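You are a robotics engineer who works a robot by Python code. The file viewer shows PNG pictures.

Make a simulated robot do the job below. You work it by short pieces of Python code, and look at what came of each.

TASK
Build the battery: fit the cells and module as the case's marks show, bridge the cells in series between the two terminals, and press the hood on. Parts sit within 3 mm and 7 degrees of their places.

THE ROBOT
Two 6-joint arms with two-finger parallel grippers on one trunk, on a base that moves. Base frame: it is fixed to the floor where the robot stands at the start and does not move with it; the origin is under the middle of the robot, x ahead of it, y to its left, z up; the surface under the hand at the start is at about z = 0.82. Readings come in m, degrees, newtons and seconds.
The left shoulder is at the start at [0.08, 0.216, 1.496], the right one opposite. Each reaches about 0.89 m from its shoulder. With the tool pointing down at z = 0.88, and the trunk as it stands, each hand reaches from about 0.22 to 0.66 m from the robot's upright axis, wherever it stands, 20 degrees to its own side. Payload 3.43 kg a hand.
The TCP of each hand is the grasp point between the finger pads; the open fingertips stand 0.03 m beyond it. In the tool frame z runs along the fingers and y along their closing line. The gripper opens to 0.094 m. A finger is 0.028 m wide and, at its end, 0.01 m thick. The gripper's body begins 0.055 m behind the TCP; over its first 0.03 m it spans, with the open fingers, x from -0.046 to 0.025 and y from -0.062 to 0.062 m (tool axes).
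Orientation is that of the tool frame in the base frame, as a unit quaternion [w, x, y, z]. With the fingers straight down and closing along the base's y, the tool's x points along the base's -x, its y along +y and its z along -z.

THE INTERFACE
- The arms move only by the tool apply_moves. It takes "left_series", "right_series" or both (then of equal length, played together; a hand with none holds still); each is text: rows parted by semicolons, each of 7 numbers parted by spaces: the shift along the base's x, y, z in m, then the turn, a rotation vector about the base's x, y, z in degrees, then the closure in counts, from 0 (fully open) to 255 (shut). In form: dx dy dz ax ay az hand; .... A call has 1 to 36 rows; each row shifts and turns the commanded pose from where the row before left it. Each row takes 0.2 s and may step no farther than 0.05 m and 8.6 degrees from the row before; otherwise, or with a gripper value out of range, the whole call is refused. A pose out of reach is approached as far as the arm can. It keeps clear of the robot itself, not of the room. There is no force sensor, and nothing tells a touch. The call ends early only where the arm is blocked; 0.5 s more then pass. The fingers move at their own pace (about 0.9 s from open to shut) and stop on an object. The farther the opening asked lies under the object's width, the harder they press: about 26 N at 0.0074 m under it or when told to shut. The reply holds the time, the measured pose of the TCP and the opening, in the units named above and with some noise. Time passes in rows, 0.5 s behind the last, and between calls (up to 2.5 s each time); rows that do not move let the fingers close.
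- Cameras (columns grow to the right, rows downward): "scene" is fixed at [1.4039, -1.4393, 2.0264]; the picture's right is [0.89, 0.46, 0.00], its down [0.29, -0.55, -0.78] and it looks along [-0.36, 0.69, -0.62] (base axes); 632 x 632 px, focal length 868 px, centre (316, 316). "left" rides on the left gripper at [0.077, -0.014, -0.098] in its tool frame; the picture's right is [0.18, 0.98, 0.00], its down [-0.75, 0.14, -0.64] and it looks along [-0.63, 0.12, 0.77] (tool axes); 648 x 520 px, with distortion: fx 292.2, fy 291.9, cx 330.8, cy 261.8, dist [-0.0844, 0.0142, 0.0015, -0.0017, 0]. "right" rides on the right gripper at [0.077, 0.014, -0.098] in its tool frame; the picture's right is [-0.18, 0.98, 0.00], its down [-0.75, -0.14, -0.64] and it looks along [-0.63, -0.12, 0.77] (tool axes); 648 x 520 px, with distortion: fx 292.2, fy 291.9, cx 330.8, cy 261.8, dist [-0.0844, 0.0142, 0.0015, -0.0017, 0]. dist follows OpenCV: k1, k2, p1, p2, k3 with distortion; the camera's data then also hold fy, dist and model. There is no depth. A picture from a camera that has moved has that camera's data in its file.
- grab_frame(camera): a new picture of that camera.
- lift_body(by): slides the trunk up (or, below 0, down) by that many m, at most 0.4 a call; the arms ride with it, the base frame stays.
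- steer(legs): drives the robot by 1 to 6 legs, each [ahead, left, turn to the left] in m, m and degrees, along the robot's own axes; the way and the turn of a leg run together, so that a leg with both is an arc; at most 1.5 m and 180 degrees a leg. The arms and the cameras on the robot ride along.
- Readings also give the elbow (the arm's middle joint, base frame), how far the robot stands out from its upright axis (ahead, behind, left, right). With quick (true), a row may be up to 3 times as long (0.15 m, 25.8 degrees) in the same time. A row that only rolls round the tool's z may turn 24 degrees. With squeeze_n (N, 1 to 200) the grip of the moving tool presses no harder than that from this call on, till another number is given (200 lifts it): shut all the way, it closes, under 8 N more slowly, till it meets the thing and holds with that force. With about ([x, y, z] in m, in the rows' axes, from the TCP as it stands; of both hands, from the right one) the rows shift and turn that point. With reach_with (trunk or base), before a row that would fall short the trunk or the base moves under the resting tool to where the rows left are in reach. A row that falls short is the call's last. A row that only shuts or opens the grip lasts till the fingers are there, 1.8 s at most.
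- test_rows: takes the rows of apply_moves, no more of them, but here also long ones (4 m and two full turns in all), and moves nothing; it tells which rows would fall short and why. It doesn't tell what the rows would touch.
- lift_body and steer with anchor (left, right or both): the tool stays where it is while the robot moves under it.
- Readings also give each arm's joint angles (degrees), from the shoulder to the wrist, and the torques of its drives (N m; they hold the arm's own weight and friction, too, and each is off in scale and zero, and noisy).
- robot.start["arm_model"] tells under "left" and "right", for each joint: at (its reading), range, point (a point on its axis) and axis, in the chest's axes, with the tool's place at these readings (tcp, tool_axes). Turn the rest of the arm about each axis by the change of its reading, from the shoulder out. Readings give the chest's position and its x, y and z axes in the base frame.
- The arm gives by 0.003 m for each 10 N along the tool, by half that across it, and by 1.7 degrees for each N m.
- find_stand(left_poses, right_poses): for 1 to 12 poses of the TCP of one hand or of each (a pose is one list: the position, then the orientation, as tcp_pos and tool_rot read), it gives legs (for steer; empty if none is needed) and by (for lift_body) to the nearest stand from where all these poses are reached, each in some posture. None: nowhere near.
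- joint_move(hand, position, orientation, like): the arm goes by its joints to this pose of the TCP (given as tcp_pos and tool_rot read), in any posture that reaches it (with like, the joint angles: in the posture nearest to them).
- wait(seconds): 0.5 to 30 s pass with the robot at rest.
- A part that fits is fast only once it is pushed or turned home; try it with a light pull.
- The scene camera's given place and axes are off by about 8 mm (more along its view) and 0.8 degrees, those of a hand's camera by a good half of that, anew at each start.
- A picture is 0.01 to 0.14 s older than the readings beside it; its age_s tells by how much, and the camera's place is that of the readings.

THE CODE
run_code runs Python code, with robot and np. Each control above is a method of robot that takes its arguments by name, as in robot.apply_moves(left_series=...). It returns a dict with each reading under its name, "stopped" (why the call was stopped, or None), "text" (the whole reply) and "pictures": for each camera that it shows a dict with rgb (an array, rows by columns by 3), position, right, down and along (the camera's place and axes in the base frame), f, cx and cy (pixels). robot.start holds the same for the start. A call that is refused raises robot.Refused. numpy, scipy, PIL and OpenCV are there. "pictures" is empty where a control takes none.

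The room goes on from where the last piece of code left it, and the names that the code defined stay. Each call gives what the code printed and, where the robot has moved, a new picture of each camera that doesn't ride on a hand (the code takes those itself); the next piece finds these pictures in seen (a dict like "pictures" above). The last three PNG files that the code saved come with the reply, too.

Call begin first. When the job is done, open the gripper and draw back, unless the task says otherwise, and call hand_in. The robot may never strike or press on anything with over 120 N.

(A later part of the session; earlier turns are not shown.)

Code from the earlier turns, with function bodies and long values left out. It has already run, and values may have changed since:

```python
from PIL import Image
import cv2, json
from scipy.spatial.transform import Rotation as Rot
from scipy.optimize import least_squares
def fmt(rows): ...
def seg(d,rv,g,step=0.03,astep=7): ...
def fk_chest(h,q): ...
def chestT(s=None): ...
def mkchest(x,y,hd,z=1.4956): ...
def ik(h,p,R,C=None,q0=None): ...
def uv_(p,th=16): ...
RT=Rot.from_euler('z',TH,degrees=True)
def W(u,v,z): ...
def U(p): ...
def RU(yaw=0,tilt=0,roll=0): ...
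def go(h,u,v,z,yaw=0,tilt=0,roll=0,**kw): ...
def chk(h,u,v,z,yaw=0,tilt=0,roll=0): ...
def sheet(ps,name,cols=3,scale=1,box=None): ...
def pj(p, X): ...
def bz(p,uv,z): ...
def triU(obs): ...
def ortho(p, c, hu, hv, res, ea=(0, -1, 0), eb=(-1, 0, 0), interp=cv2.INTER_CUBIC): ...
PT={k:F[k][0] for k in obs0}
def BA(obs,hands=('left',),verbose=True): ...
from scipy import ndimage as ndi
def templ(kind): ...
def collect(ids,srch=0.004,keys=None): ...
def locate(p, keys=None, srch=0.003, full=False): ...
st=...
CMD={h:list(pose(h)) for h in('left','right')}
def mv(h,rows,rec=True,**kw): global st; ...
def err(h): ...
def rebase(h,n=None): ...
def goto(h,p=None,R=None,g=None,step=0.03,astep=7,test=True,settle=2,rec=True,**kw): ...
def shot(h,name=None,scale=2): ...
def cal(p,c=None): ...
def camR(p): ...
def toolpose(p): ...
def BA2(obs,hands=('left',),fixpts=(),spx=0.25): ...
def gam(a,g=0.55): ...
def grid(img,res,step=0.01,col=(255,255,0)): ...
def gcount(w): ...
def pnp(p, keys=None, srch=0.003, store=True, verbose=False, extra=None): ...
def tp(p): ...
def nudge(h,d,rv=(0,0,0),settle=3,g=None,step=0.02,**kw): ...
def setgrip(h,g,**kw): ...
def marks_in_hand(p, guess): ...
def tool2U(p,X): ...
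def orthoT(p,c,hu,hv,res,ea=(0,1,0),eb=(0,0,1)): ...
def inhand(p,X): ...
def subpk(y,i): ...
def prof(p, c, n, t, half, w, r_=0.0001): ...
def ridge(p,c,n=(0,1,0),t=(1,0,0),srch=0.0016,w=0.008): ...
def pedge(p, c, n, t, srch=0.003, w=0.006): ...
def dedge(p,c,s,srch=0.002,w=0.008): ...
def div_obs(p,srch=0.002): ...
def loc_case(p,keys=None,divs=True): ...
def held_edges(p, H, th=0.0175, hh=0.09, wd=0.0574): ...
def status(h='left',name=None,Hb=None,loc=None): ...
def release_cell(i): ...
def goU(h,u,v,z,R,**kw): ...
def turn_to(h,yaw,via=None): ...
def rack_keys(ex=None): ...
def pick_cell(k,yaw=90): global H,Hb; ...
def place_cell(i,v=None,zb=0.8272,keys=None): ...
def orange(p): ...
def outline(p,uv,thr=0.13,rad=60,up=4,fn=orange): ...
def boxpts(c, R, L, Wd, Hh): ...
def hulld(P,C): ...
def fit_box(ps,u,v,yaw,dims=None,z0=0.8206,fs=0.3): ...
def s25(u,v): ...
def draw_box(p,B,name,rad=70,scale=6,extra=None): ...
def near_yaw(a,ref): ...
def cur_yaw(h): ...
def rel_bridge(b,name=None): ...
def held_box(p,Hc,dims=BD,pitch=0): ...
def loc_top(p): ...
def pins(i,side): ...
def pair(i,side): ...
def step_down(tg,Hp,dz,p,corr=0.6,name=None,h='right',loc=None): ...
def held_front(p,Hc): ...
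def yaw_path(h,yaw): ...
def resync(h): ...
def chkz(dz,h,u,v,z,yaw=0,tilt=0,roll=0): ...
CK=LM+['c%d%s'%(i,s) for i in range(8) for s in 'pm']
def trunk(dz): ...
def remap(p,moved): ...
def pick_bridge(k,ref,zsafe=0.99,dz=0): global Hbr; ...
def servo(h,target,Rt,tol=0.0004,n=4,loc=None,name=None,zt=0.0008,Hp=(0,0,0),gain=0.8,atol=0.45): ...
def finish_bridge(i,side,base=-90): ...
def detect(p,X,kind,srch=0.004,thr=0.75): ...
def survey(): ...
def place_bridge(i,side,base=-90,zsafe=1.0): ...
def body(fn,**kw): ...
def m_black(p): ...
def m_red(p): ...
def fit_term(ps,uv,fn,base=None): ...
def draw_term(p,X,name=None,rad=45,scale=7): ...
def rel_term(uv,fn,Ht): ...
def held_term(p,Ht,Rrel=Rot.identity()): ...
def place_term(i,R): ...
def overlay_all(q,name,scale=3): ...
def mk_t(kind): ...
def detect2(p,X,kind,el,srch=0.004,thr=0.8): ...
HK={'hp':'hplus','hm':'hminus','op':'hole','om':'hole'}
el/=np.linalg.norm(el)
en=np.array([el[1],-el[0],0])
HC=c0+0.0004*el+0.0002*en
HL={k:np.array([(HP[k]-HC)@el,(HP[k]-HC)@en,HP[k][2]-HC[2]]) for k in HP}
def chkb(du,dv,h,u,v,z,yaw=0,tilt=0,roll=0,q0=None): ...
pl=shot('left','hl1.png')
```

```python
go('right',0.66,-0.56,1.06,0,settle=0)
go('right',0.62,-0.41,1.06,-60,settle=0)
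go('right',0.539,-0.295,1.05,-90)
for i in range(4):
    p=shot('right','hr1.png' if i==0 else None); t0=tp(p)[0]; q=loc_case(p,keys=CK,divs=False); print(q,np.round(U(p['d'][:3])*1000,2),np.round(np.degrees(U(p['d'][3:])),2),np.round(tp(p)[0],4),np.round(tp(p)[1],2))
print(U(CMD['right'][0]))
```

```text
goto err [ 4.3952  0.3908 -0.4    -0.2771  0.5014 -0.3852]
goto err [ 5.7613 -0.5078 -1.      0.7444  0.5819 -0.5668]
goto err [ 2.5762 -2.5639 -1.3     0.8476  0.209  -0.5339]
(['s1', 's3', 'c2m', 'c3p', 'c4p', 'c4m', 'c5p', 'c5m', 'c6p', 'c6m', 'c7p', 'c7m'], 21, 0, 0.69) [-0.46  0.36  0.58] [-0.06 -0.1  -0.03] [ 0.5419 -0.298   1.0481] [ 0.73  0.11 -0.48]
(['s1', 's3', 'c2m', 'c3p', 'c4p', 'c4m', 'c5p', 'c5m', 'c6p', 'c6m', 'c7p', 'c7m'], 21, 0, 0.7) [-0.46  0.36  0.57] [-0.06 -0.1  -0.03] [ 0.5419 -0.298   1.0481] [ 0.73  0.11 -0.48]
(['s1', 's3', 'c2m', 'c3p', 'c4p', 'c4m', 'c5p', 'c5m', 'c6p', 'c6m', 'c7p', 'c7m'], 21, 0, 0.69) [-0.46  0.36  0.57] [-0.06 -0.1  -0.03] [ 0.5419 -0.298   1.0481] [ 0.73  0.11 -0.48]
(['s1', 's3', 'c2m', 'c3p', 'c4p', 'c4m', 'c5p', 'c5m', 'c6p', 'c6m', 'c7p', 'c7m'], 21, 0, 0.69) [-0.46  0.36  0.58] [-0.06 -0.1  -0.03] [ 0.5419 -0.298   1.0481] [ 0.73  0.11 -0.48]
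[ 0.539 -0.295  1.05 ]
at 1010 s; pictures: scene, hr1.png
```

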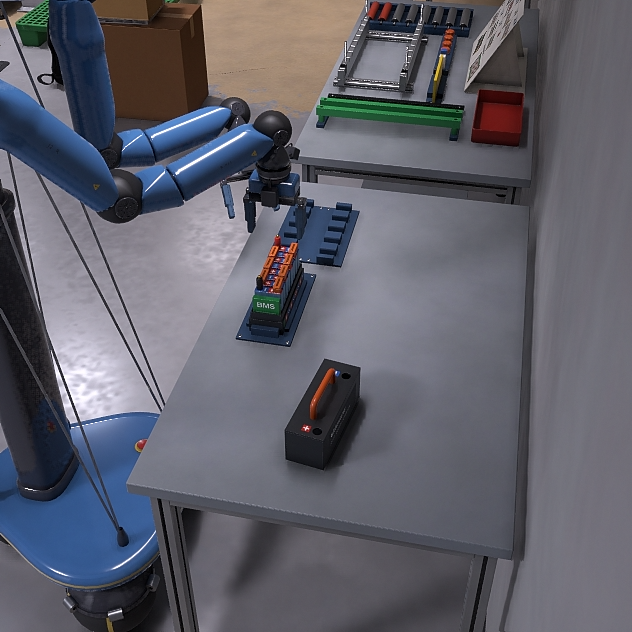

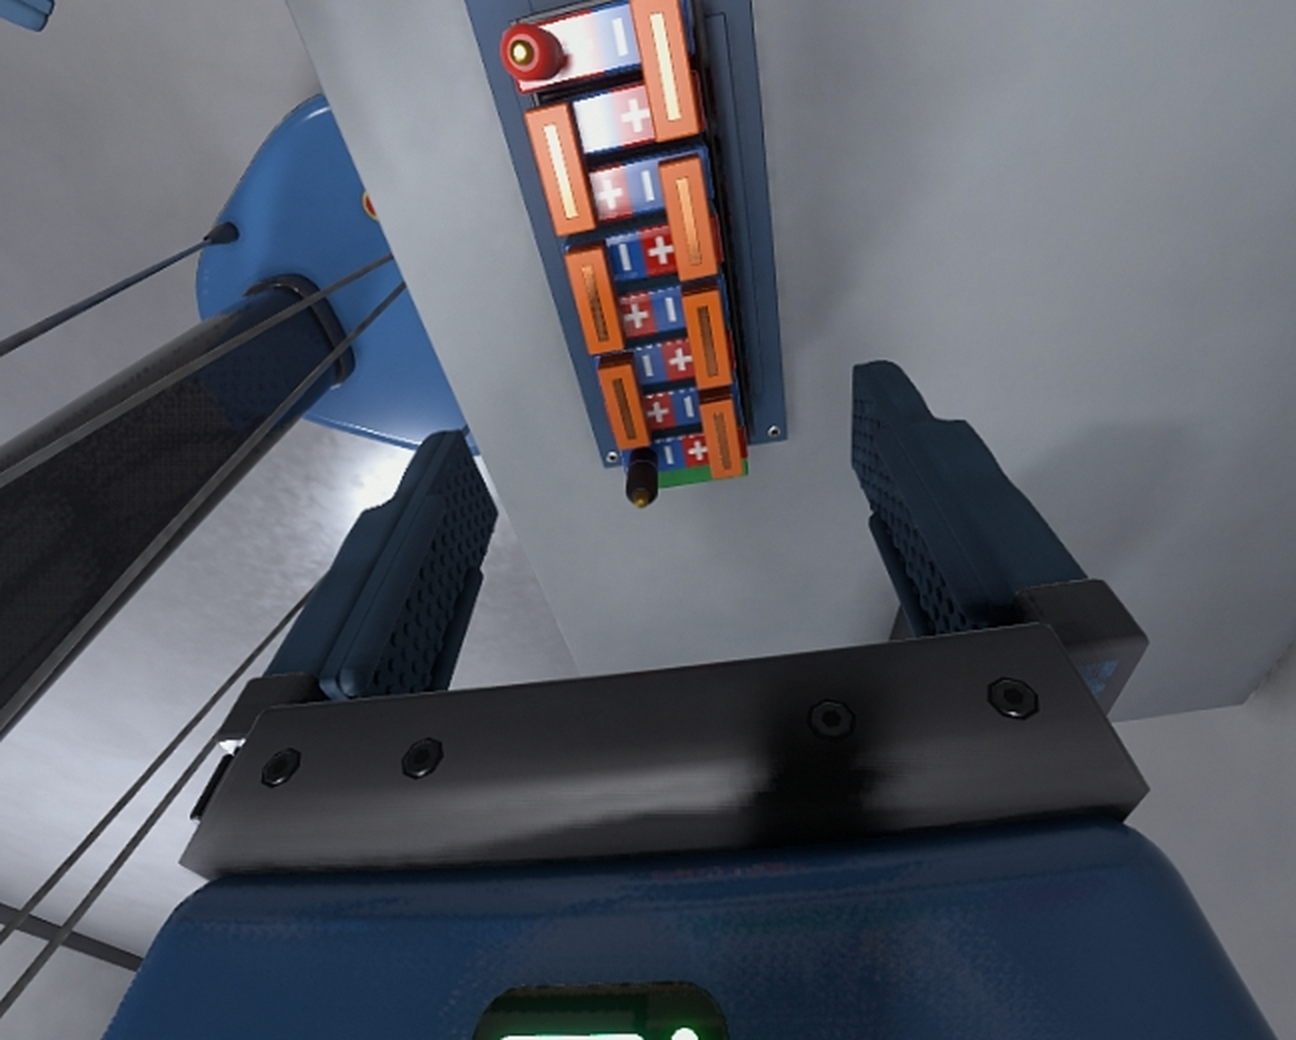

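```python
go('right',0.62,-0.41,1.06,-60,settle=0)
go('right',0.68,-0.56,1.06,10,settle=0)
GP=HC+el*(-0.0045)
go('right',GP[0]-0.003,GP[1],1.02,81.45)
HX={k:HC+el*v[0]+en*v[1]+np.array([0,0,v[2]]) for k,v in HL.items()}
def loc_hood(p,keys=None):
    p.pop('d',None)
    for it in range(2):
        ks=[];uv=[]
        for k in (keys or HX):
            d=detect2(p,HX[k],HK[k],el,0.004 if it==0 else 0.0015,0.7)
            if d is not None: ks.append(k); uv.append(d)
        if not ks: return 0,None
        X=np.array([HX[k] for k in ks]); uv=np.array(uv)
        def f(x):
            p['d']=x; return np.r_[(pj(p,X).reshape(-1,2)-uv).ravel()/0.2,x/np.array([0.0007]*3+[0.0013]*3)]
        s=least_squares(f,p.get('d',np.zeros(6)),x_scale=0.001,loss='soft_l1',f_scale=2); f(s.x)
    return ks,round(float(0.2*np.sqrt(np.mean(s.fun[:-6]**2))),2)
p=shot('right','hr2.png'); print(loc_hood(p), p.get('d'), tp(p))
```

```text
goto err [ 1.9275  1.3641 -1.7     0.5637  0.7229 -0.5668]
goto err [ 6.0078 -3.0007 -0.5    -0.0732  0.8067 -0.6063]
goto err [ 3.5978 -0.4738 -1.96   -0.5437 -0.2138 -0.7027]
(['hp', 'hm', 'op', 'om'], 0.19) [ 0.0017  0.0006 -0.0002  0.0001 -0.0007  0.0002] (array([ 0.716 , -0.641 ,  1.0174]), array([-0.5568, -0.1761, -0.5224]))
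at 1017 s; pictures: scene, hr2.png
```

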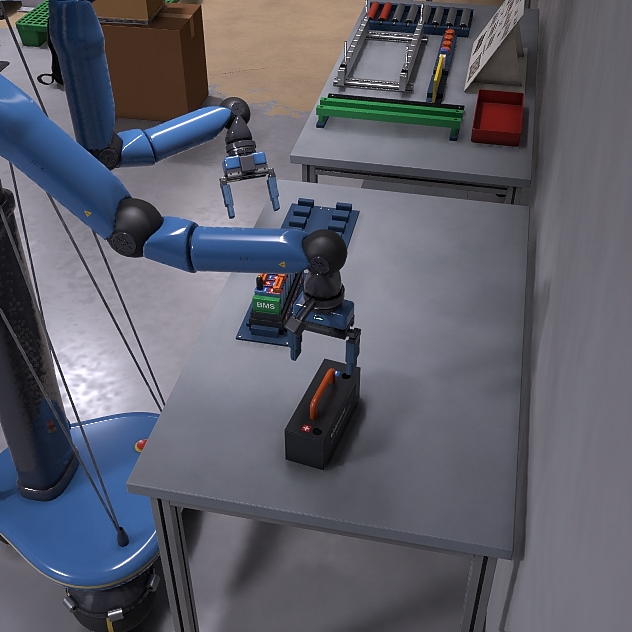

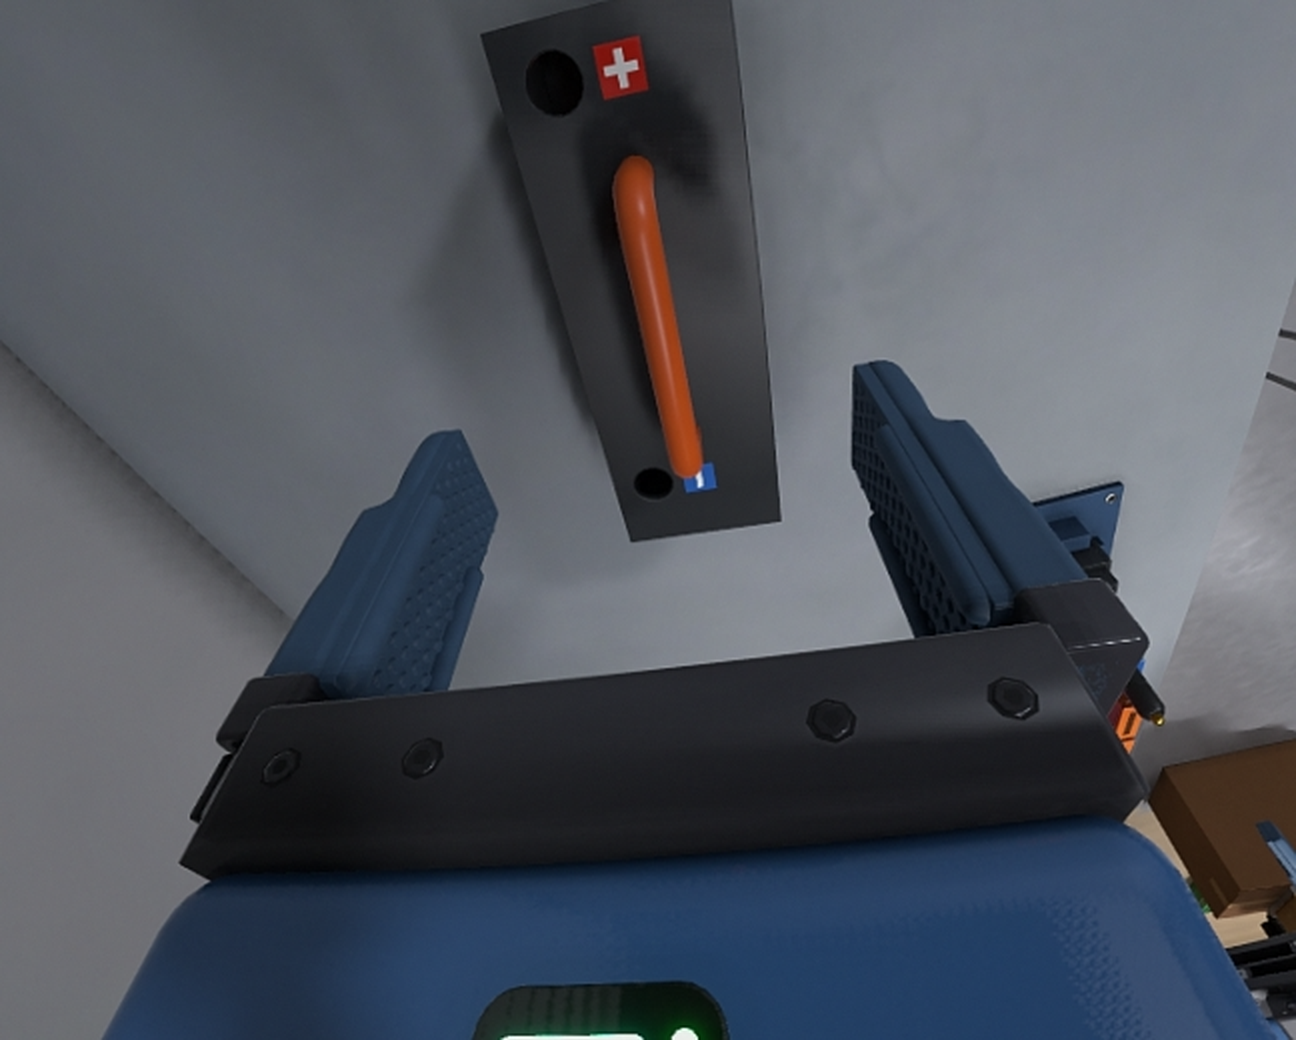

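```python
HLn,HWd,HHt=0.2035,0.0736,0.078
def edge_obs(p,X,dirv,srch=3.0,half=3,img=None,sign=0,minc=6):
    uv=pj(p,X); uv2=pj(p,np.array(X)+0.002*np.array(dirv)); t=uv2-uv; t/=np.linalg.norm(t); n=np.array([-t[1],t[0]])
    if not(6<uv[0]<642 and 6<uv[1]<514): return None
    s=np.arange(-srch-1.5,srch+1.51,0.25); a=np.arange(-half,half+1)
    P=uv+s[:,None,None]*n+a[None,:,None]*t
    im=p['rgb'].astype(np.float32) if img is None else img
    pr=cv2.remap(im,P[...,0].astype(np.float32),P[...,1].astype(np.float32),cv2.INTER_LINEAR).mean(1)
    if pr.ndim==1: pr=pr[:,None]
    g=np.linalg.norm(ndi.gaussian_filter1d(pr,2.5,axis=0,order=1),axis=1)*4/np.sqrt(pr.shape[1])
    i=6+g[6:-6].argmax()
    if i in(6,len(g)-7) or g[i]<minc: return None
    return uv+n*(s[0]+0.25*subpk(g,i)),n,g[i]
# hood frame: x=el, y=-en (right handed with z up), origin roof centre
def hoodR(el_): 
    e=np.array(el_,float); return Rot.from_matrix(np.c_[e,np.cross([0,0,1],e),[0,0,1]])
HF={k:np.array([v[0],-v[1],v[2]]) for k,v in HL.items()}
def roof_pts():
    P=[]
    for s in(-1,1):
        for x in np.arange(-0.095,0.096,0.01): P.append((np.array([x,s*HWd/2,0]),np.array([1.,0,0]),'L%d'%s))
        for y in np.arange(-0.03,0.031,0.01): P.append((np.array([s*HLn/2,y,0]),np.array([0,1.,0]),'E%d'%s))
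    return P
def fit_hood(p,c0,R0,prior=(0.003,0.003,0.001,0.005,0.005,0.02),feats=('hp','op','om'),pts=None,verbose=True,srchs=(4,2,1.5),name=None):
    x=np.zeros(6); pts=pts or roof_pts(); im=p['rgb'].astype(np.float32)
    T=lambda x:(c0+x[:3],Rot.from_rotvec(x[3:])*R0)
    for sr in srchs:
        c,R=T(x); E=[];F=[]
        for X,d,k in pts:
            o=edge_obs(p,c+R.apply(X),R.apply(d),sr,img=im)
            if o is not None: E.append((X,o[0],o[1],k))
        e_=R.apply([1,0,0])
        for k in feats:
            d=detect2(p,c+R.apply(HF[k]),HK[k],np.array([e_[0],e_[1],0])/np.hypot(e_[0],e_[1]),0.001*sr,0.75)
            if d is not None: F.append((HF[k],d,k))
        def f(x):
            c,R=T(x); r=[x/np.array(prior)]
            if E: r.append(((pj(p,c+R.apply([a[0] for a in E])).reshape(-1,2)-np.array([a[1] for a in E]))*np.array([a[2] for a in E])).sum(1)/0.35)
            if F: r.append((pj(p,c+R.apply([a[0] for a in F])).reshape(-1,2)-np.array([a[1] for a in F])).ravel()/0.25)
            return np.concatenate(r)
        s=least_squares(f,x,x_scale=0.001,loss='cauchy',f_scale=1.5); x=s.x
    c,R=T(x)
    if verbose:
        r=s.fun[6:6+len(E)]*0.35; ks=np.array([a[3] for a in E])
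        print('  hood fit',{k:(int((ks==k).sum()),round(float(np.median(r[ks==k])),2),round(float(np.std(r[ks==k])),2)) for k in sorted(set(ks))},[a[2] for a in F],np.round(s.fun[6+len(E):]*0.25,2))
    if name:
        sc=2; o=cv2.resize(p['rgb'],None,fx=sc,fy=sc,interpolation=cv2.INTER_CUBIC)
        for a in E+F: cv2.circle(o,tuple(((a[1]+0.5)*sc).astype(int)),2,(0,255,0),-1)
        Image.fromarray(o).save(name)
    return c,R
p.pop('d',None)
c,R=fit_hood(p,HC,hoodR(el),name='hf.png'); print(c,(c-HC)*1000,(R*hoodR(el).inv()).as_rotvec(degrees=True))
```

```text
hood fit {np.str_('E-1'): (2, 0.12, 0.05), np.str_('E1'): (7, 0.07, 0.07), np.str_('L-1'): (17, -0.04, 0.13), np.str_('L1'): (19, 0.11, 0.15)} ['hp', 'op', 'om'] [ 0.23 -0.26 -0.25 -0.13  0.12  0.13]
[ 0.714  -0.6354  0.8986] [-2.0451 -0.1598  0.8425] [-0.5968  0.0683 -0.0243]
at 1017 s; pictures: hf.png
```

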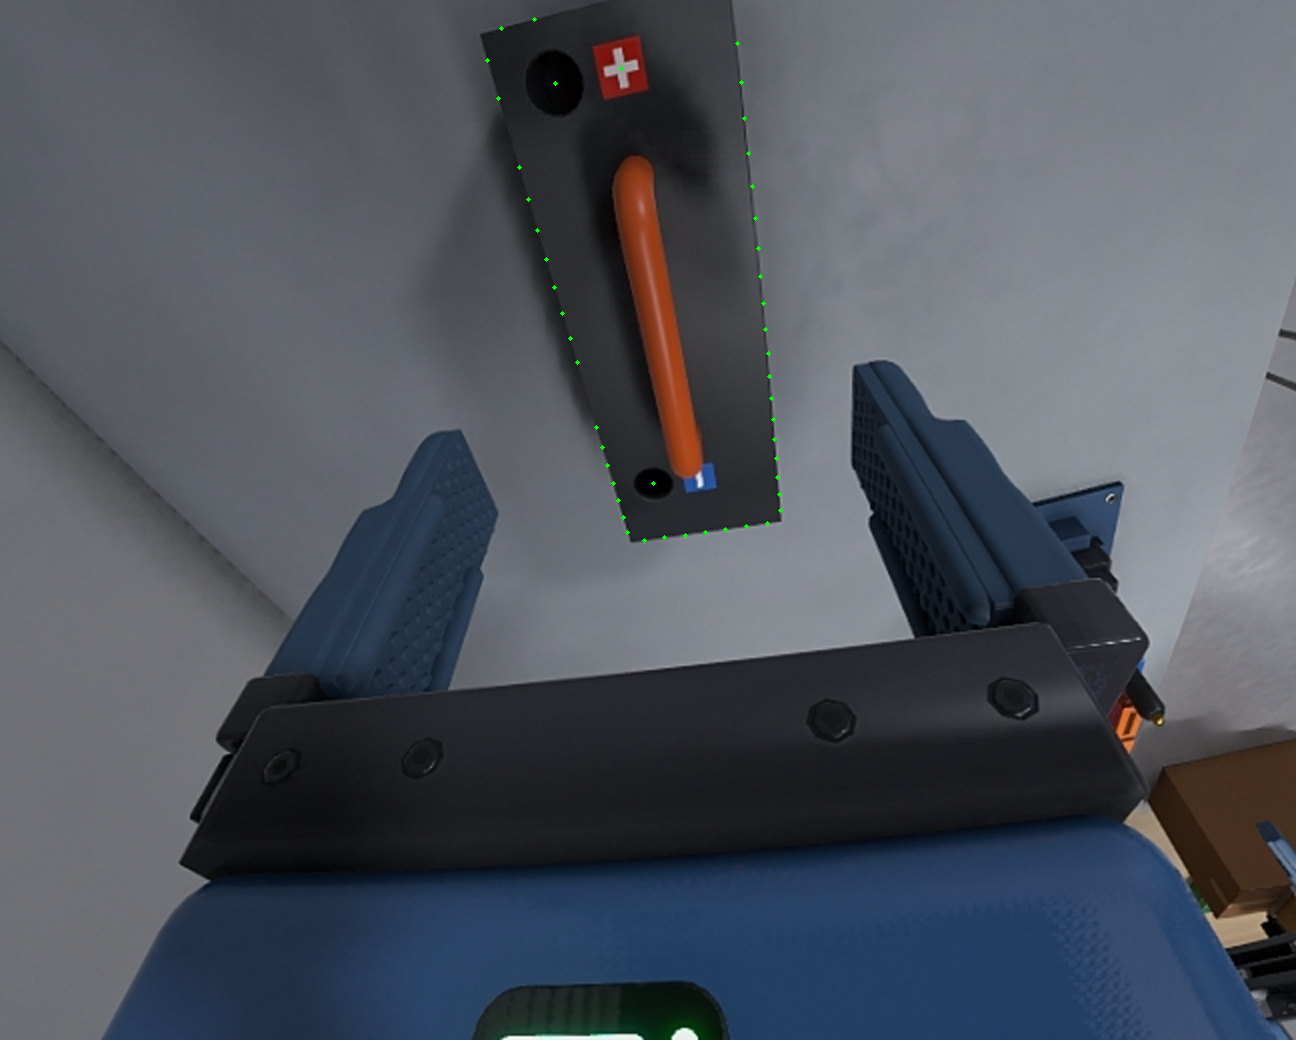

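```python
RTi=RT.inv()
def toolU(p):
    t,R=toolpose(p); return U(t),RTi*R
def hood_servo(zrel,n=3,name=None):
    for it in range(n):
        p=shot('right'); c,R=fit_hood(p,HC,hoodR(el),prior=(0.003,0.003,0.001,0.002,0.002,0.02),name=name,verbose=(it==0))
        t,Rt=toolU(p); tgt=c+hoodR(el).apply([-0.0045,0,zrel]); e=tgt-t
        ya=np.degrees(np.arctan2(*R.apply([1,0,0])[[1,0]])); ea=U((RU(ya)*toolpose(p)[1].inv()).as_rotvec(degrees=True))
        print('  c',np.round(c,4),round(ya,2),'e',np.round(e*1000,2),np.round(ea,2))
        if (np.abs(e[:2])<0.0005).all() and abs(e[2])<0.001 and np.abs(ea).max()<0.4: break
        assert np.abs(e).max()<0.008
        if it<n-1: nudge('right',e*0.85,ea*0.7)
    return p,c,R
nudge('right',(0,0,-0.042),(0.45,0.1,0.5))
p,c,R=hood_servo(0.077)
nudge('right',(0,0,-0.0335),step=0.01)
p,c,R=hood_servo(0.0435,n=4,name='hf.png')
print(st['right_joint angles'],st['right_joint torques'])
```

```text
hood fit {np.str_('E-1'): (1, 0.22, 0.0), np.str_('E1'): (7, 0.16, 0.03), np.str_('L-1'): (13, -0.11, 0.08), np.str_('L1'): (19, 0.12, 0.1)} ['hp', 'op', 'om'] [ 0.11 -0.28 -0.56 -0.04  0.08 -0.18]
  c [ 0.7156 -0.6337  0.899 ] 81.4 e [-1.13  1.32 -1.09] [0.45 0.25 0.03]
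  c [ 0.717  -0.6356  0.898 ] 81.42 e [-0.39 -0.34 -0.16] [ 0.03  0.06 -0.46]
  c [ 0.7161 -0.6352  0.8985] 81.38 e [-0.45 -0.3   0.09] [0.01 0.15 0.04]
  hood fit {np.str_('E1'): (7, 0.23, 0.05), np.str_('L-1'): (20, -0.07, 0.07), np.str_('L1'): (19, 0.05, 0.13)} ['hp', 'op', 'om'] [ 0.05 -0.14 -0.55  0.04  1.29 -0.37]
  c [ 0.7159 -0.6353  0.8971] 81.44 e [-0.4  -0.15  0.58] [-0.01  0.05  0.05]
[-1.3, 41.8, 0.0, 36.5, 0.0, -78.3, -80.2] [-1.44, 21.32, -1.8, 10.11, -0.15, -0.22, 0.0]
at 1021 s; pictures: scene, hf.png
```

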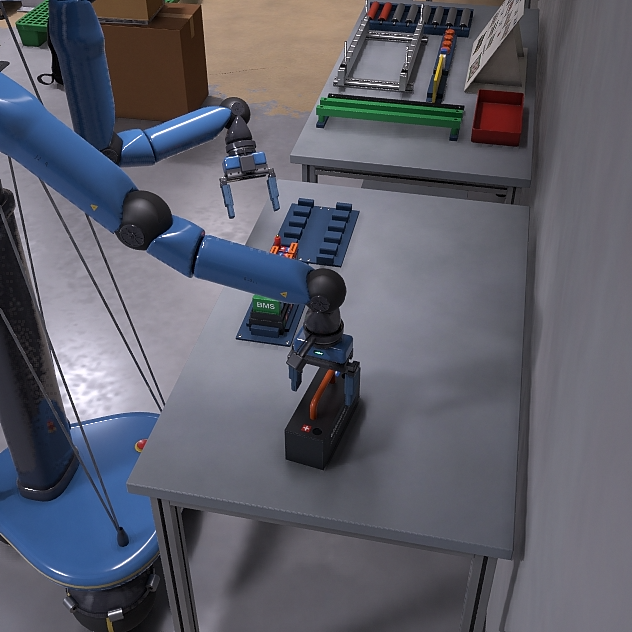

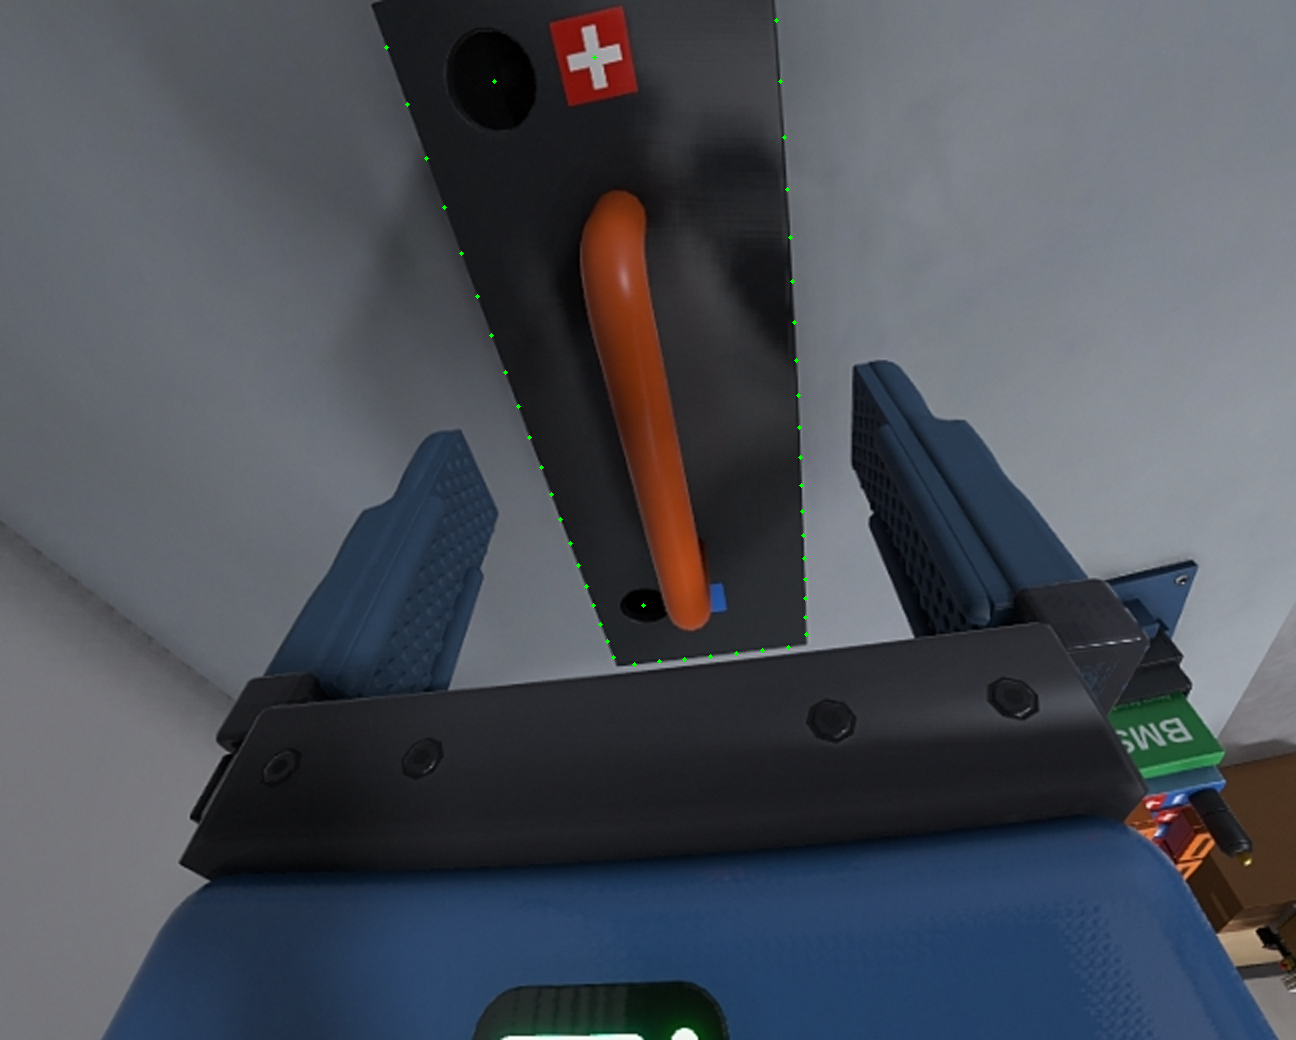

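```python
def hood_in_tool(p,c,R):
    t,Rt=toolU(p); return Rt.inv().apply(c-t),Rt.inv()*R
H0=hood_in_tool(p,c,R); ppre=p; print(H0[0]*1000,H0[1].as_matrix().round(4))
setgrip('right',gcount(0.024))
p=shot('right','hg0.png')
print(setgrip('right',255))
nudge('right',(0,0,0))
def hood_now(p,H,**kw):
    t,Rt=toolU(p); return t+Rt.apply(H[0]),Rt*H[1]
def vis_pts():
    return [a for a in roof_pts() if a[2][0]=='L' and a[0][0]<0.0]
def inhand_fit(p,H,name=None,pts=None,verbose=True):
    c0,R0=hood_now(p,H); c,R=fit_hood(p,c0,R0,prior=(0.002,0.002,0.002,0.02,0.02,0.02),feats=('hp','op'),pts=pts or vis_pts(),name=name,verbose=verbose)
    Hn=hood_in_tool(p,c,R); print('  in hand d mm',np.round((Hn[0]-H0[0])*1000,2),'deg(tool)',np.round((Hn[1]*H0[1].inv()).as_rotvec(degrees=True),2)); return Hn
inhand_fit(ppre,H0)
p=shot('right'); H1=inhand_fit(p,H0,'hg1.png')
nudge('right',(0,0,0.012),step=0.004)
p=shot('right'); H1=inhand_fit(p,H0,'hg2.png'); print(st['right_opening'],st['right_joint torques'],err('right'))
```

```text
[-4.2786  0.4115 42.9194] [[-1.      0.0009 -0.0035]
 [ 0.0009  1.      0.    ]
 [ 0.0035  0.     -1.    ]]
0.0114
  hood fit {np.str_('L-1'): (10, -0.02, 0.04), np.str_('L1'): (9, 0.02, 0.06)} ['hp', 'op'] [ 0.12 -0.07 -0.46  0.11]
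  in hand d mm [-0.03  0.01 -0.17] deg(tool) [ 0.12 -0.21 -0.  ]
  hood fit {np.str_('L-1'): (10, -0.02, 0.04), np.str_('L1'): (9, 0.01, 0.05)} ['hp', 'op'] [ 0.13 -0.09 -0.53  0.13]
  in hand d mm [ 0.    0.05 -0.08] deg(tool) [-0.01 -0.37 -0.01]
  hood fit {np.str_('L-1'): (10, 0.0, 0.03), np.str_('L1'): (9, 0.0, 0.05)} ['hp'] [ 0.02 -0.  ]
  in hand d mm [-0.01  0.02 -0.1 ] deg(tool) [-0.18 -0.33 -0.  ]
0.0114 [-1.41, 23.55, -1.85, 10.43, -0.14, -0.14, 0.02] [ 3.8864 -2.2716 -1.99   -0.7832 -0.3135 -0.3294]
at 1027 s; pictures: scene, hg0.png, hg1.png, hg2.png
```

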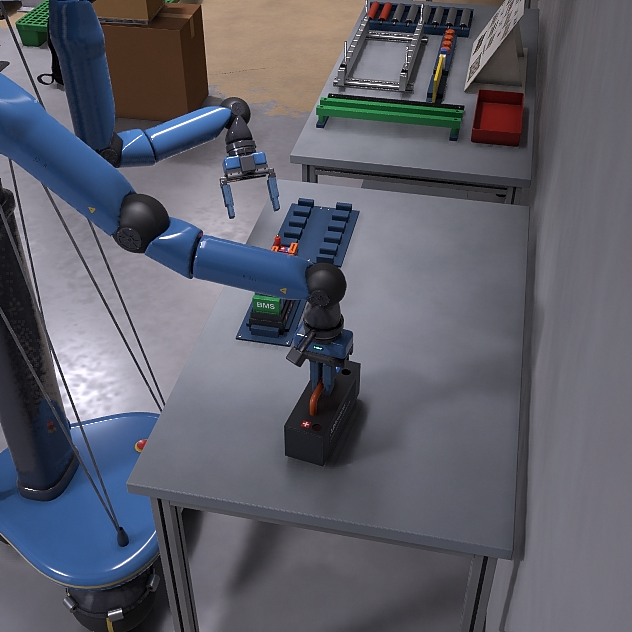

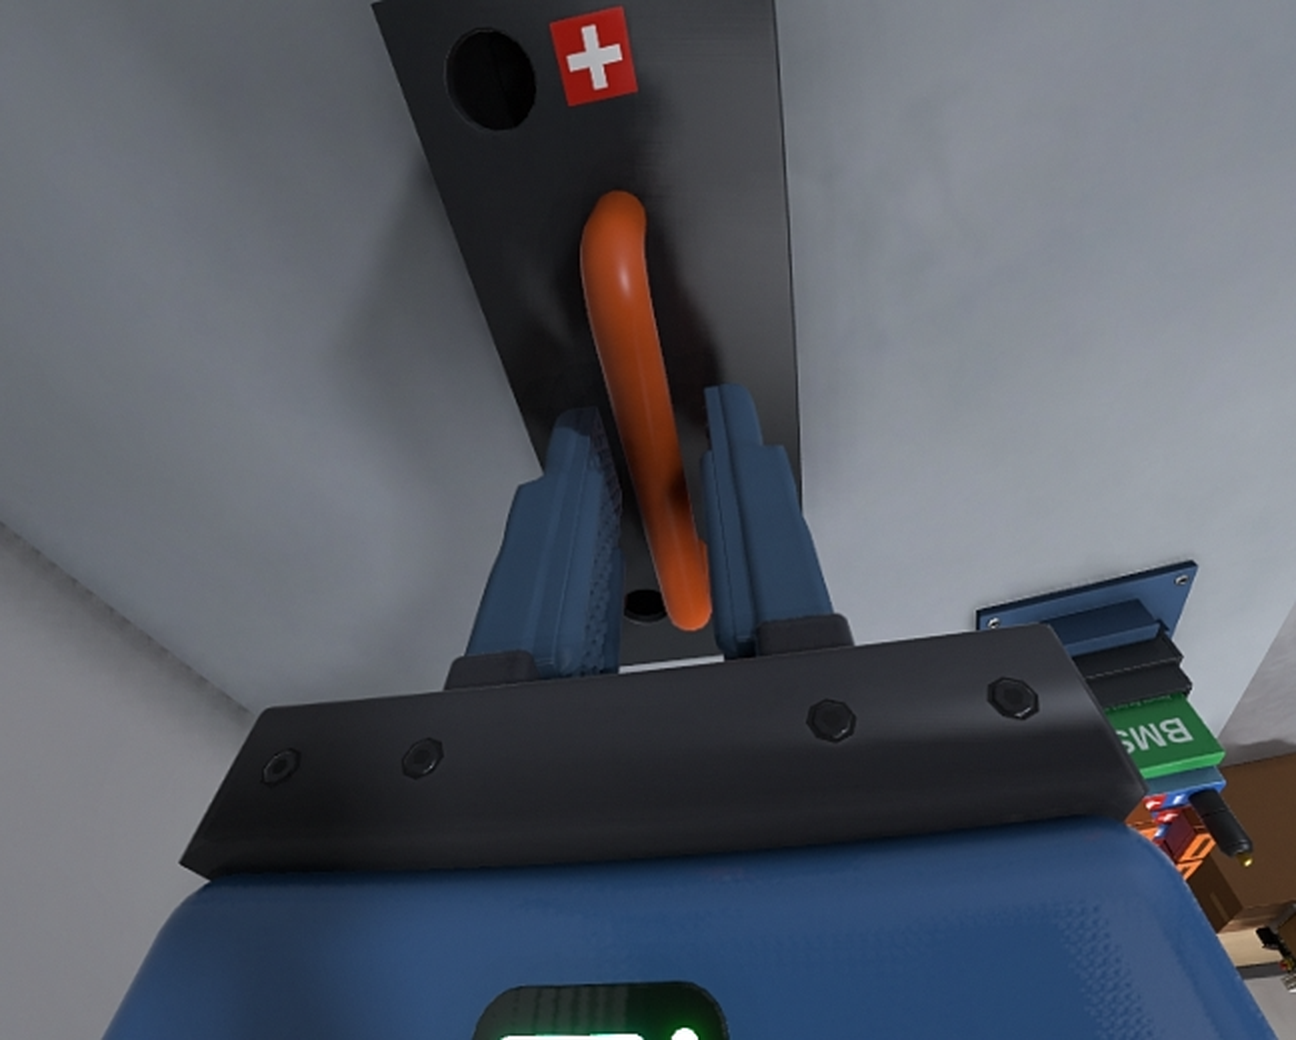

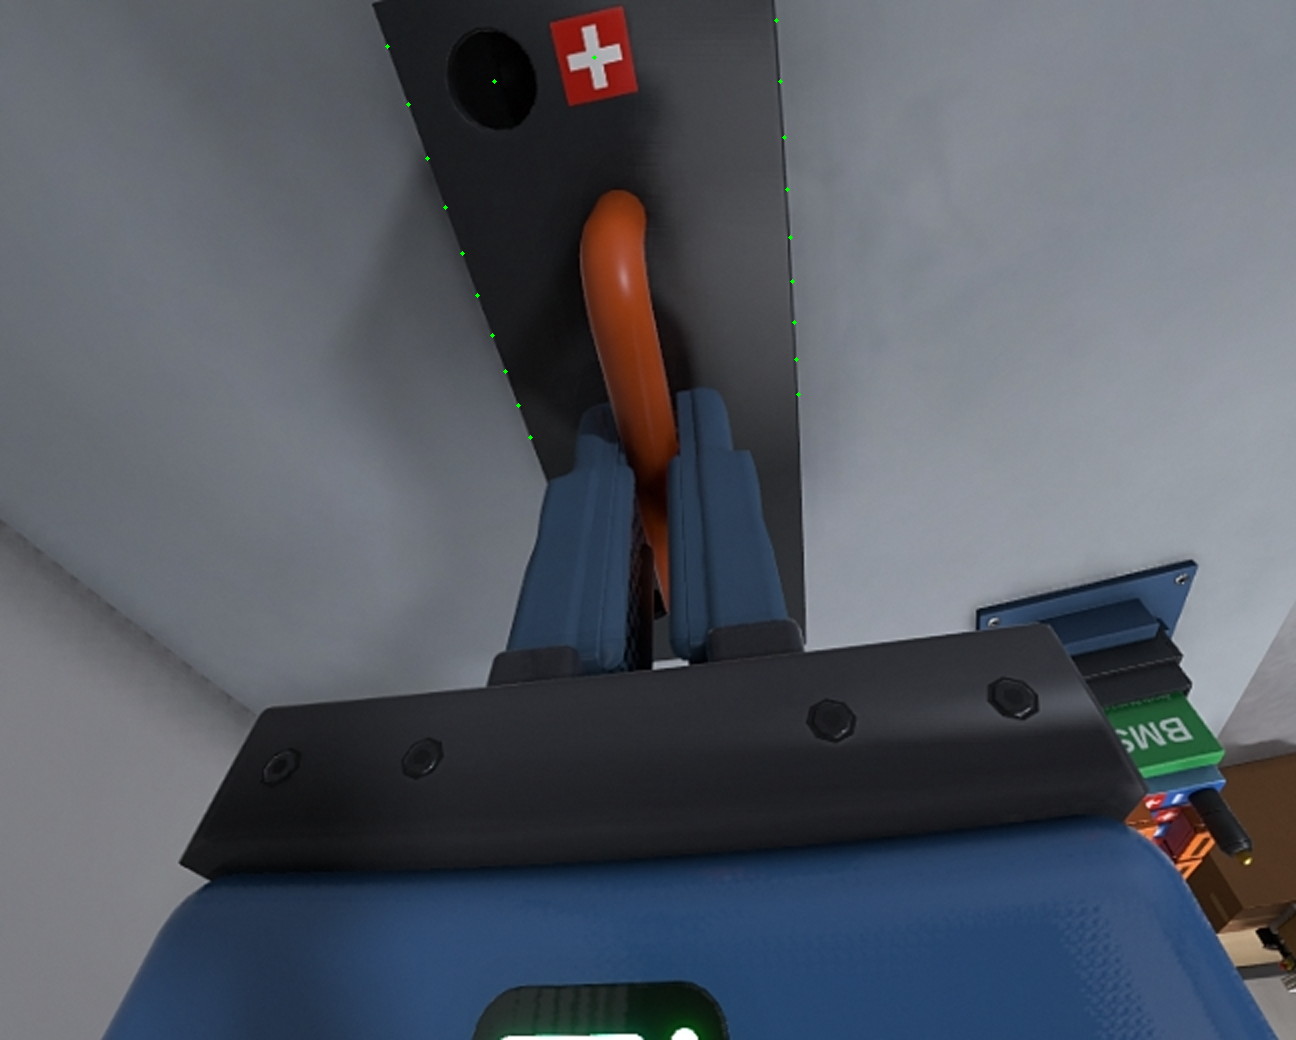

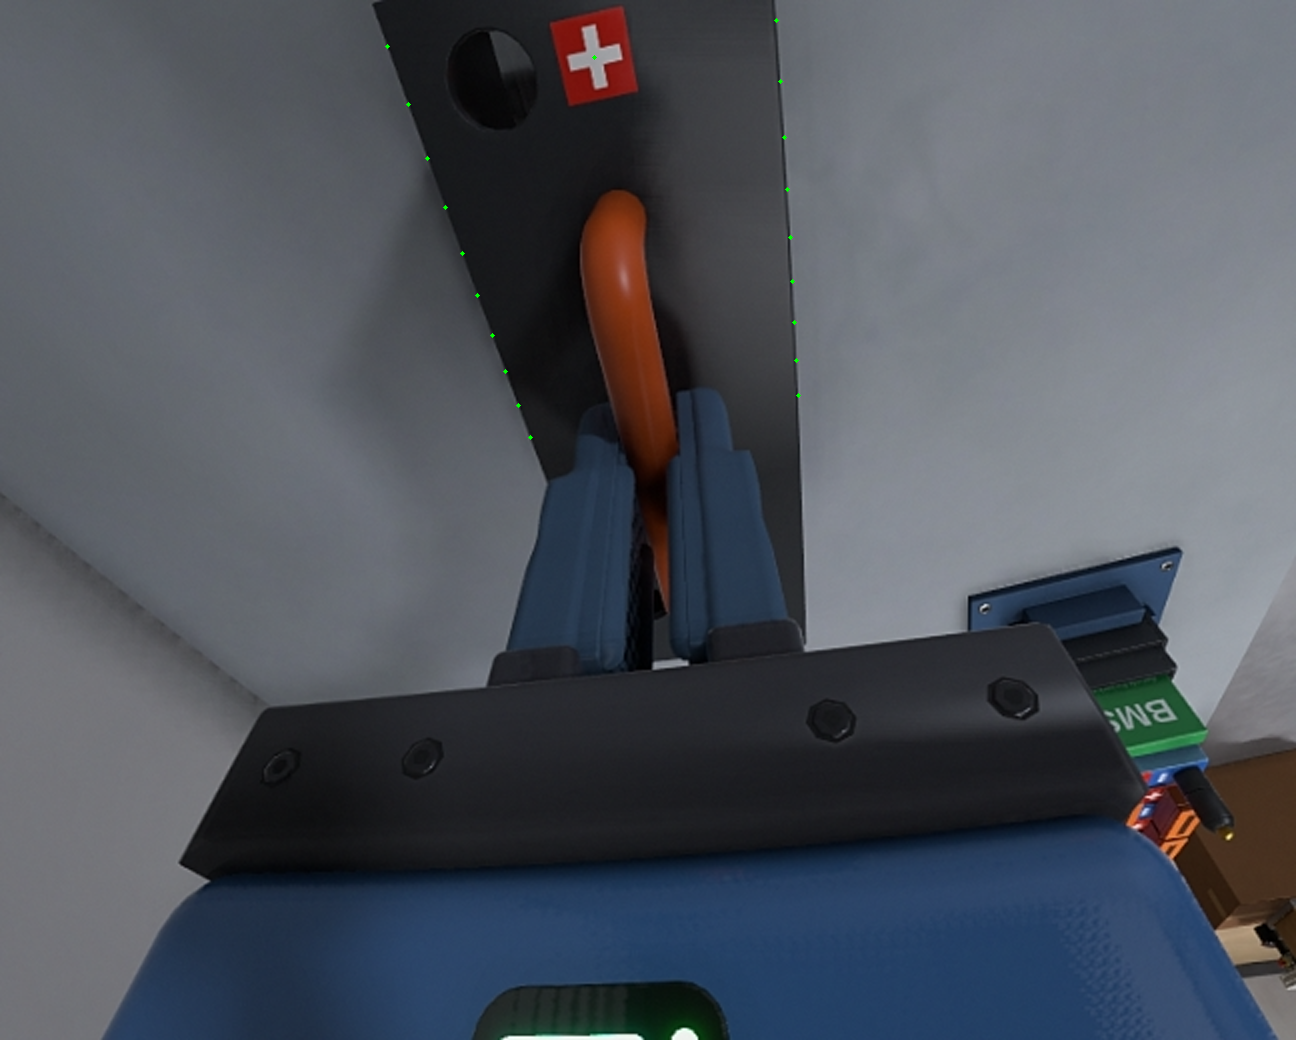

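```python
go('right',0.708,-0.632,1.09,81.45,step=0.015,settle=0)
go('right',0.70,-0.60,1.092,0,astep=5,settle=0)
go('right',0.69,-0.57,1.092,-90,astep=5)
p=shot('right'); H1=inhand_fit(p,H0,'hg2.png'); print(st['right_opening'],st['right_joint angles'],st['right_joint torques'],err('right'),toolU(p)[0])
pl=shot('left','hl2.png')
```

```text
goto err [ 4.2547 -0.8689  0.37   -0.5439 -0.2139 -0.1316]
goto err [ 4.1459 -0.4843  0.53   -0.2612  0.6149 -0.3851]
goto err [ 5.3058 -1.2307 -1.27    0.7555  0.1399 -0.4645]
  hood fit {np.str_('L-1'): (10, -0.01, 0.04), np.str_('L1'): (9, -0.01, 0.04)} ['hp'] [ 0.01 -0.  ]
  in hand d mm [0.14 0.04 6.25] deg(tool) [-0.16  0.16  0.05]
0.0114 [-8.1, 36.7, 0.0, 73.1, 0.8, -109.7, 98.5] [-1.45, 22.25, -1.9, 10.45, -0.11, -0.16, -0.04] [ 5.3058 -1.2307 -1.27    0.7555  0.1399 -0.4645] [ 0.6956 -0.5712  1.0908]
at 1037 s; pictures: scene, hg2.png, hl2.png
```

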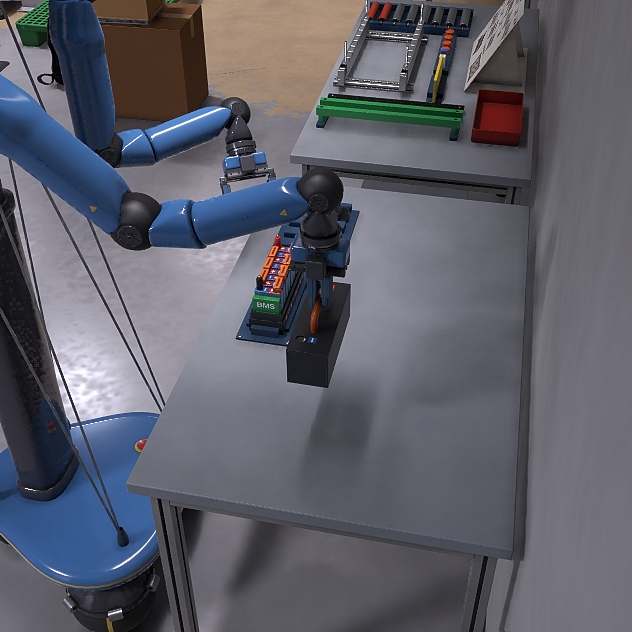

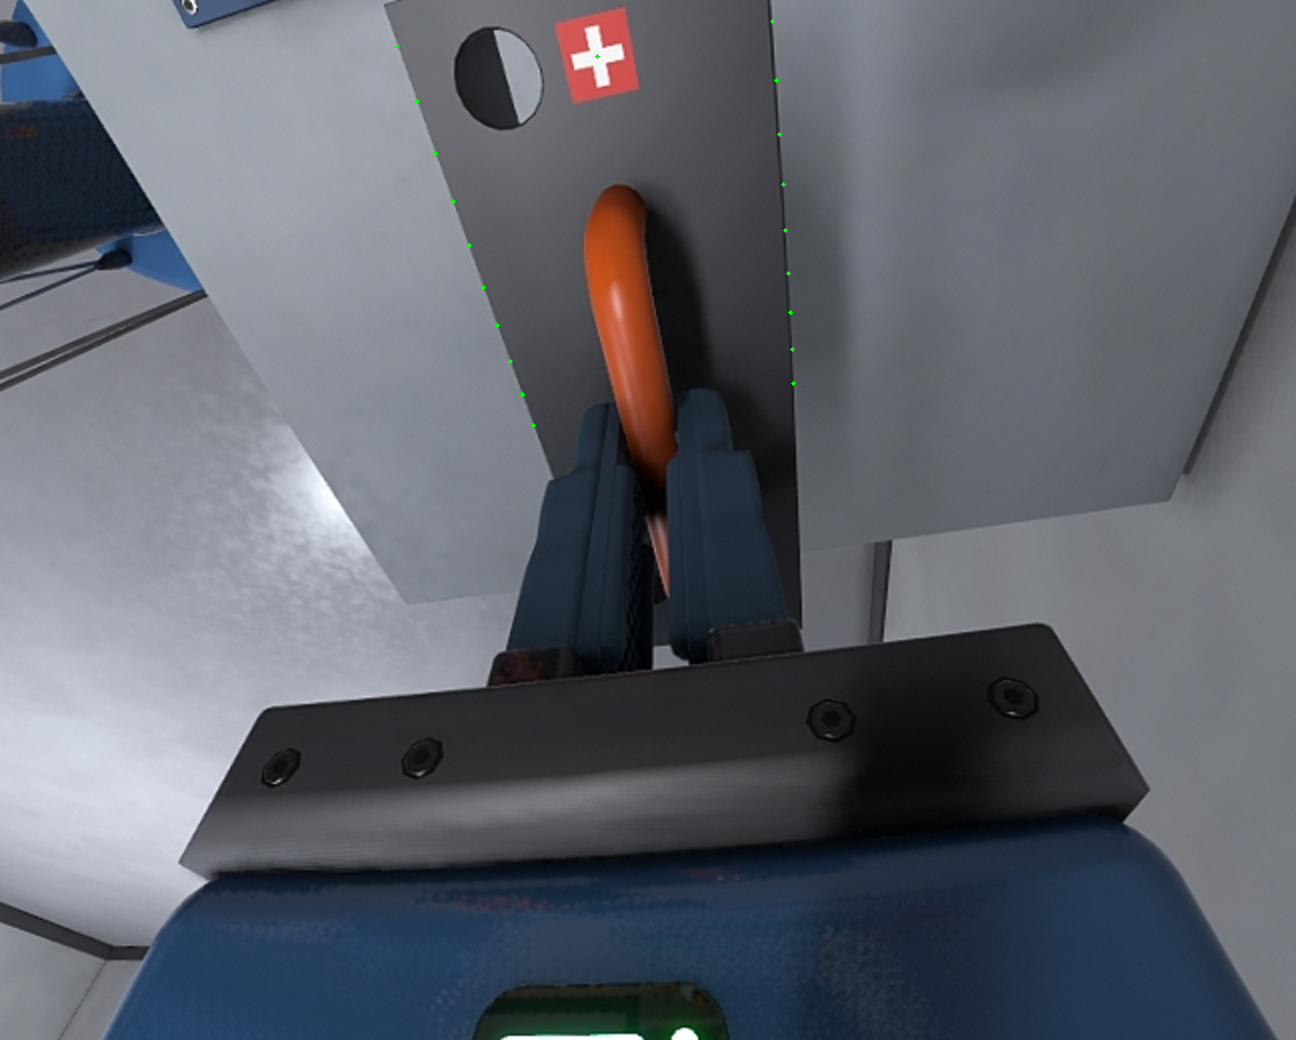

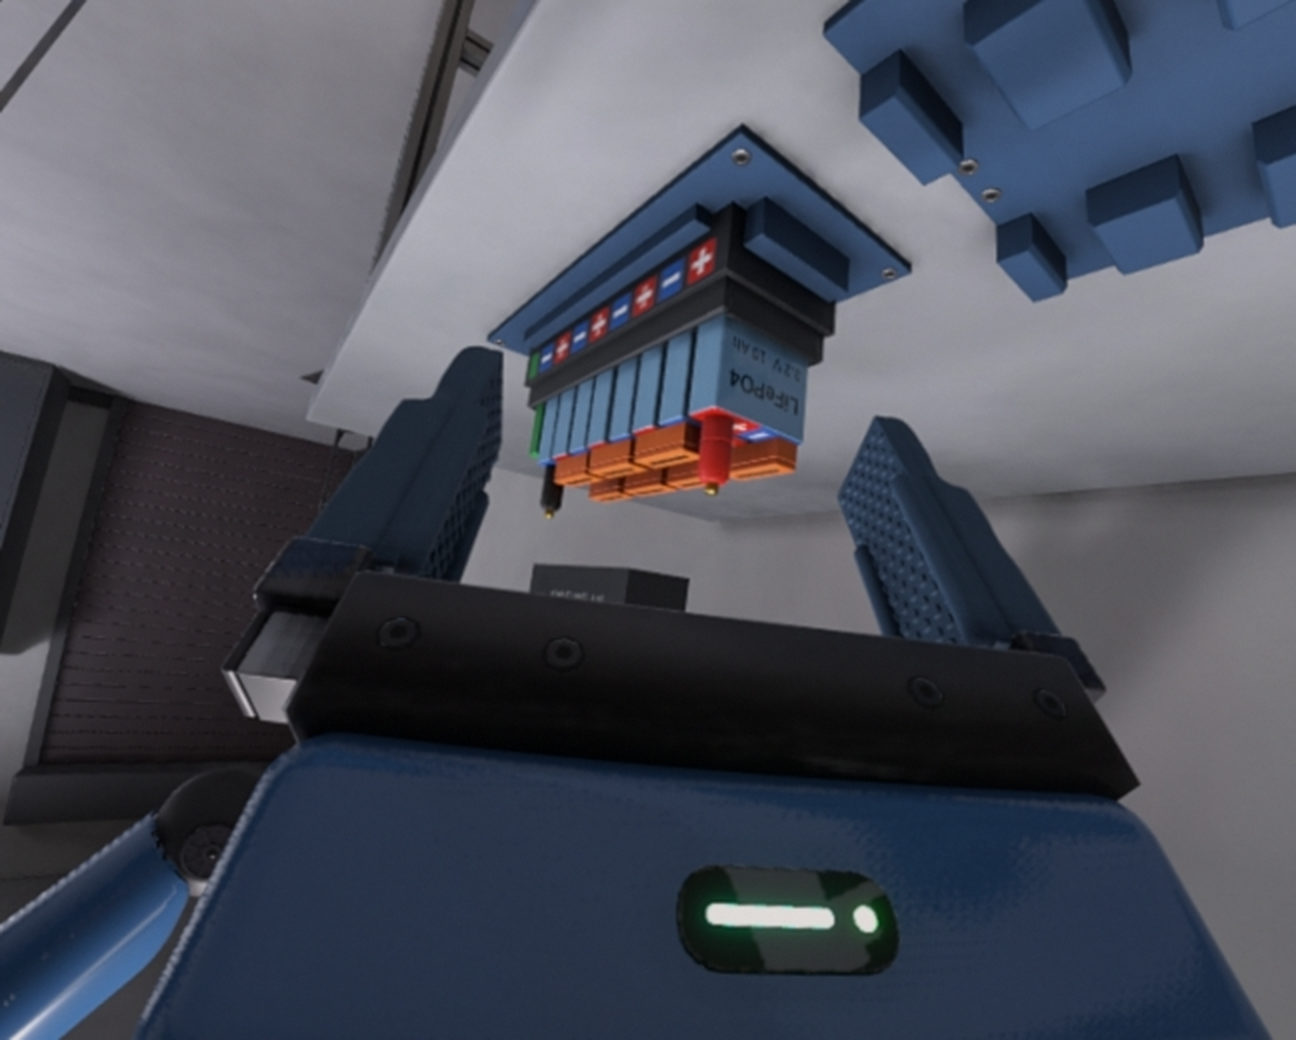

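```python
p=shot('right'); H1=inhand_fit(p,H1,verbose=False); print(st['time'] if 'time' in st else [k for k in st][:8])
go('right',0.69,-0.57,0.962,-90,step=0.02)
for i in range(3):
    p=shot('right'); H1=inhand_fit(p,H1,'hg2.png',verbose=False); print(st['right_opening'],toolU(p)[0],st['text'][:40])
    nudge('right',(0,0,0),settle=3)
```

```text
in hand d mm [0.14 0.03 6.29] deg(tool) [-0.17  0.2   0.05]
['stopped', 'text', 'clock', 'left_tcp_pos', 'left_tool_rot', 'left_opening', 'left_joint angles', 'left_joint torques']
goto err [ 3.5462  0.6223 -1.61    0.756   0.1399 -0.3733]
  in hand d mm [ 0.18 -0.18  7.88] deg(tool) [1.54 0.13 0.05]
0.0114 [ 0.6944 -0.5708  0.9604] clock: 1038.7
left_tcp_pos: [0.4574, 0.0
  in hand d mm [ 0.18 -0.1   7.9 ] deg(tool) [1.86 0.07 0.01]
0.0114 [ 0.6942 -0.5707  0.9605] clock: 1039.6
left_tcp_pos: [0.4573, 0.0
  in hand d mm [ 0.18 -0.06  7.89] deg(tool) [ 1.99  0.02 -0.01]
0.0114 [ 0.6943 -0.5708  0.9604] clock: 1040.5
left_tcp_pos: [0.4574, 0.0
at 1041 s; pictures: scene, hg2.png
```

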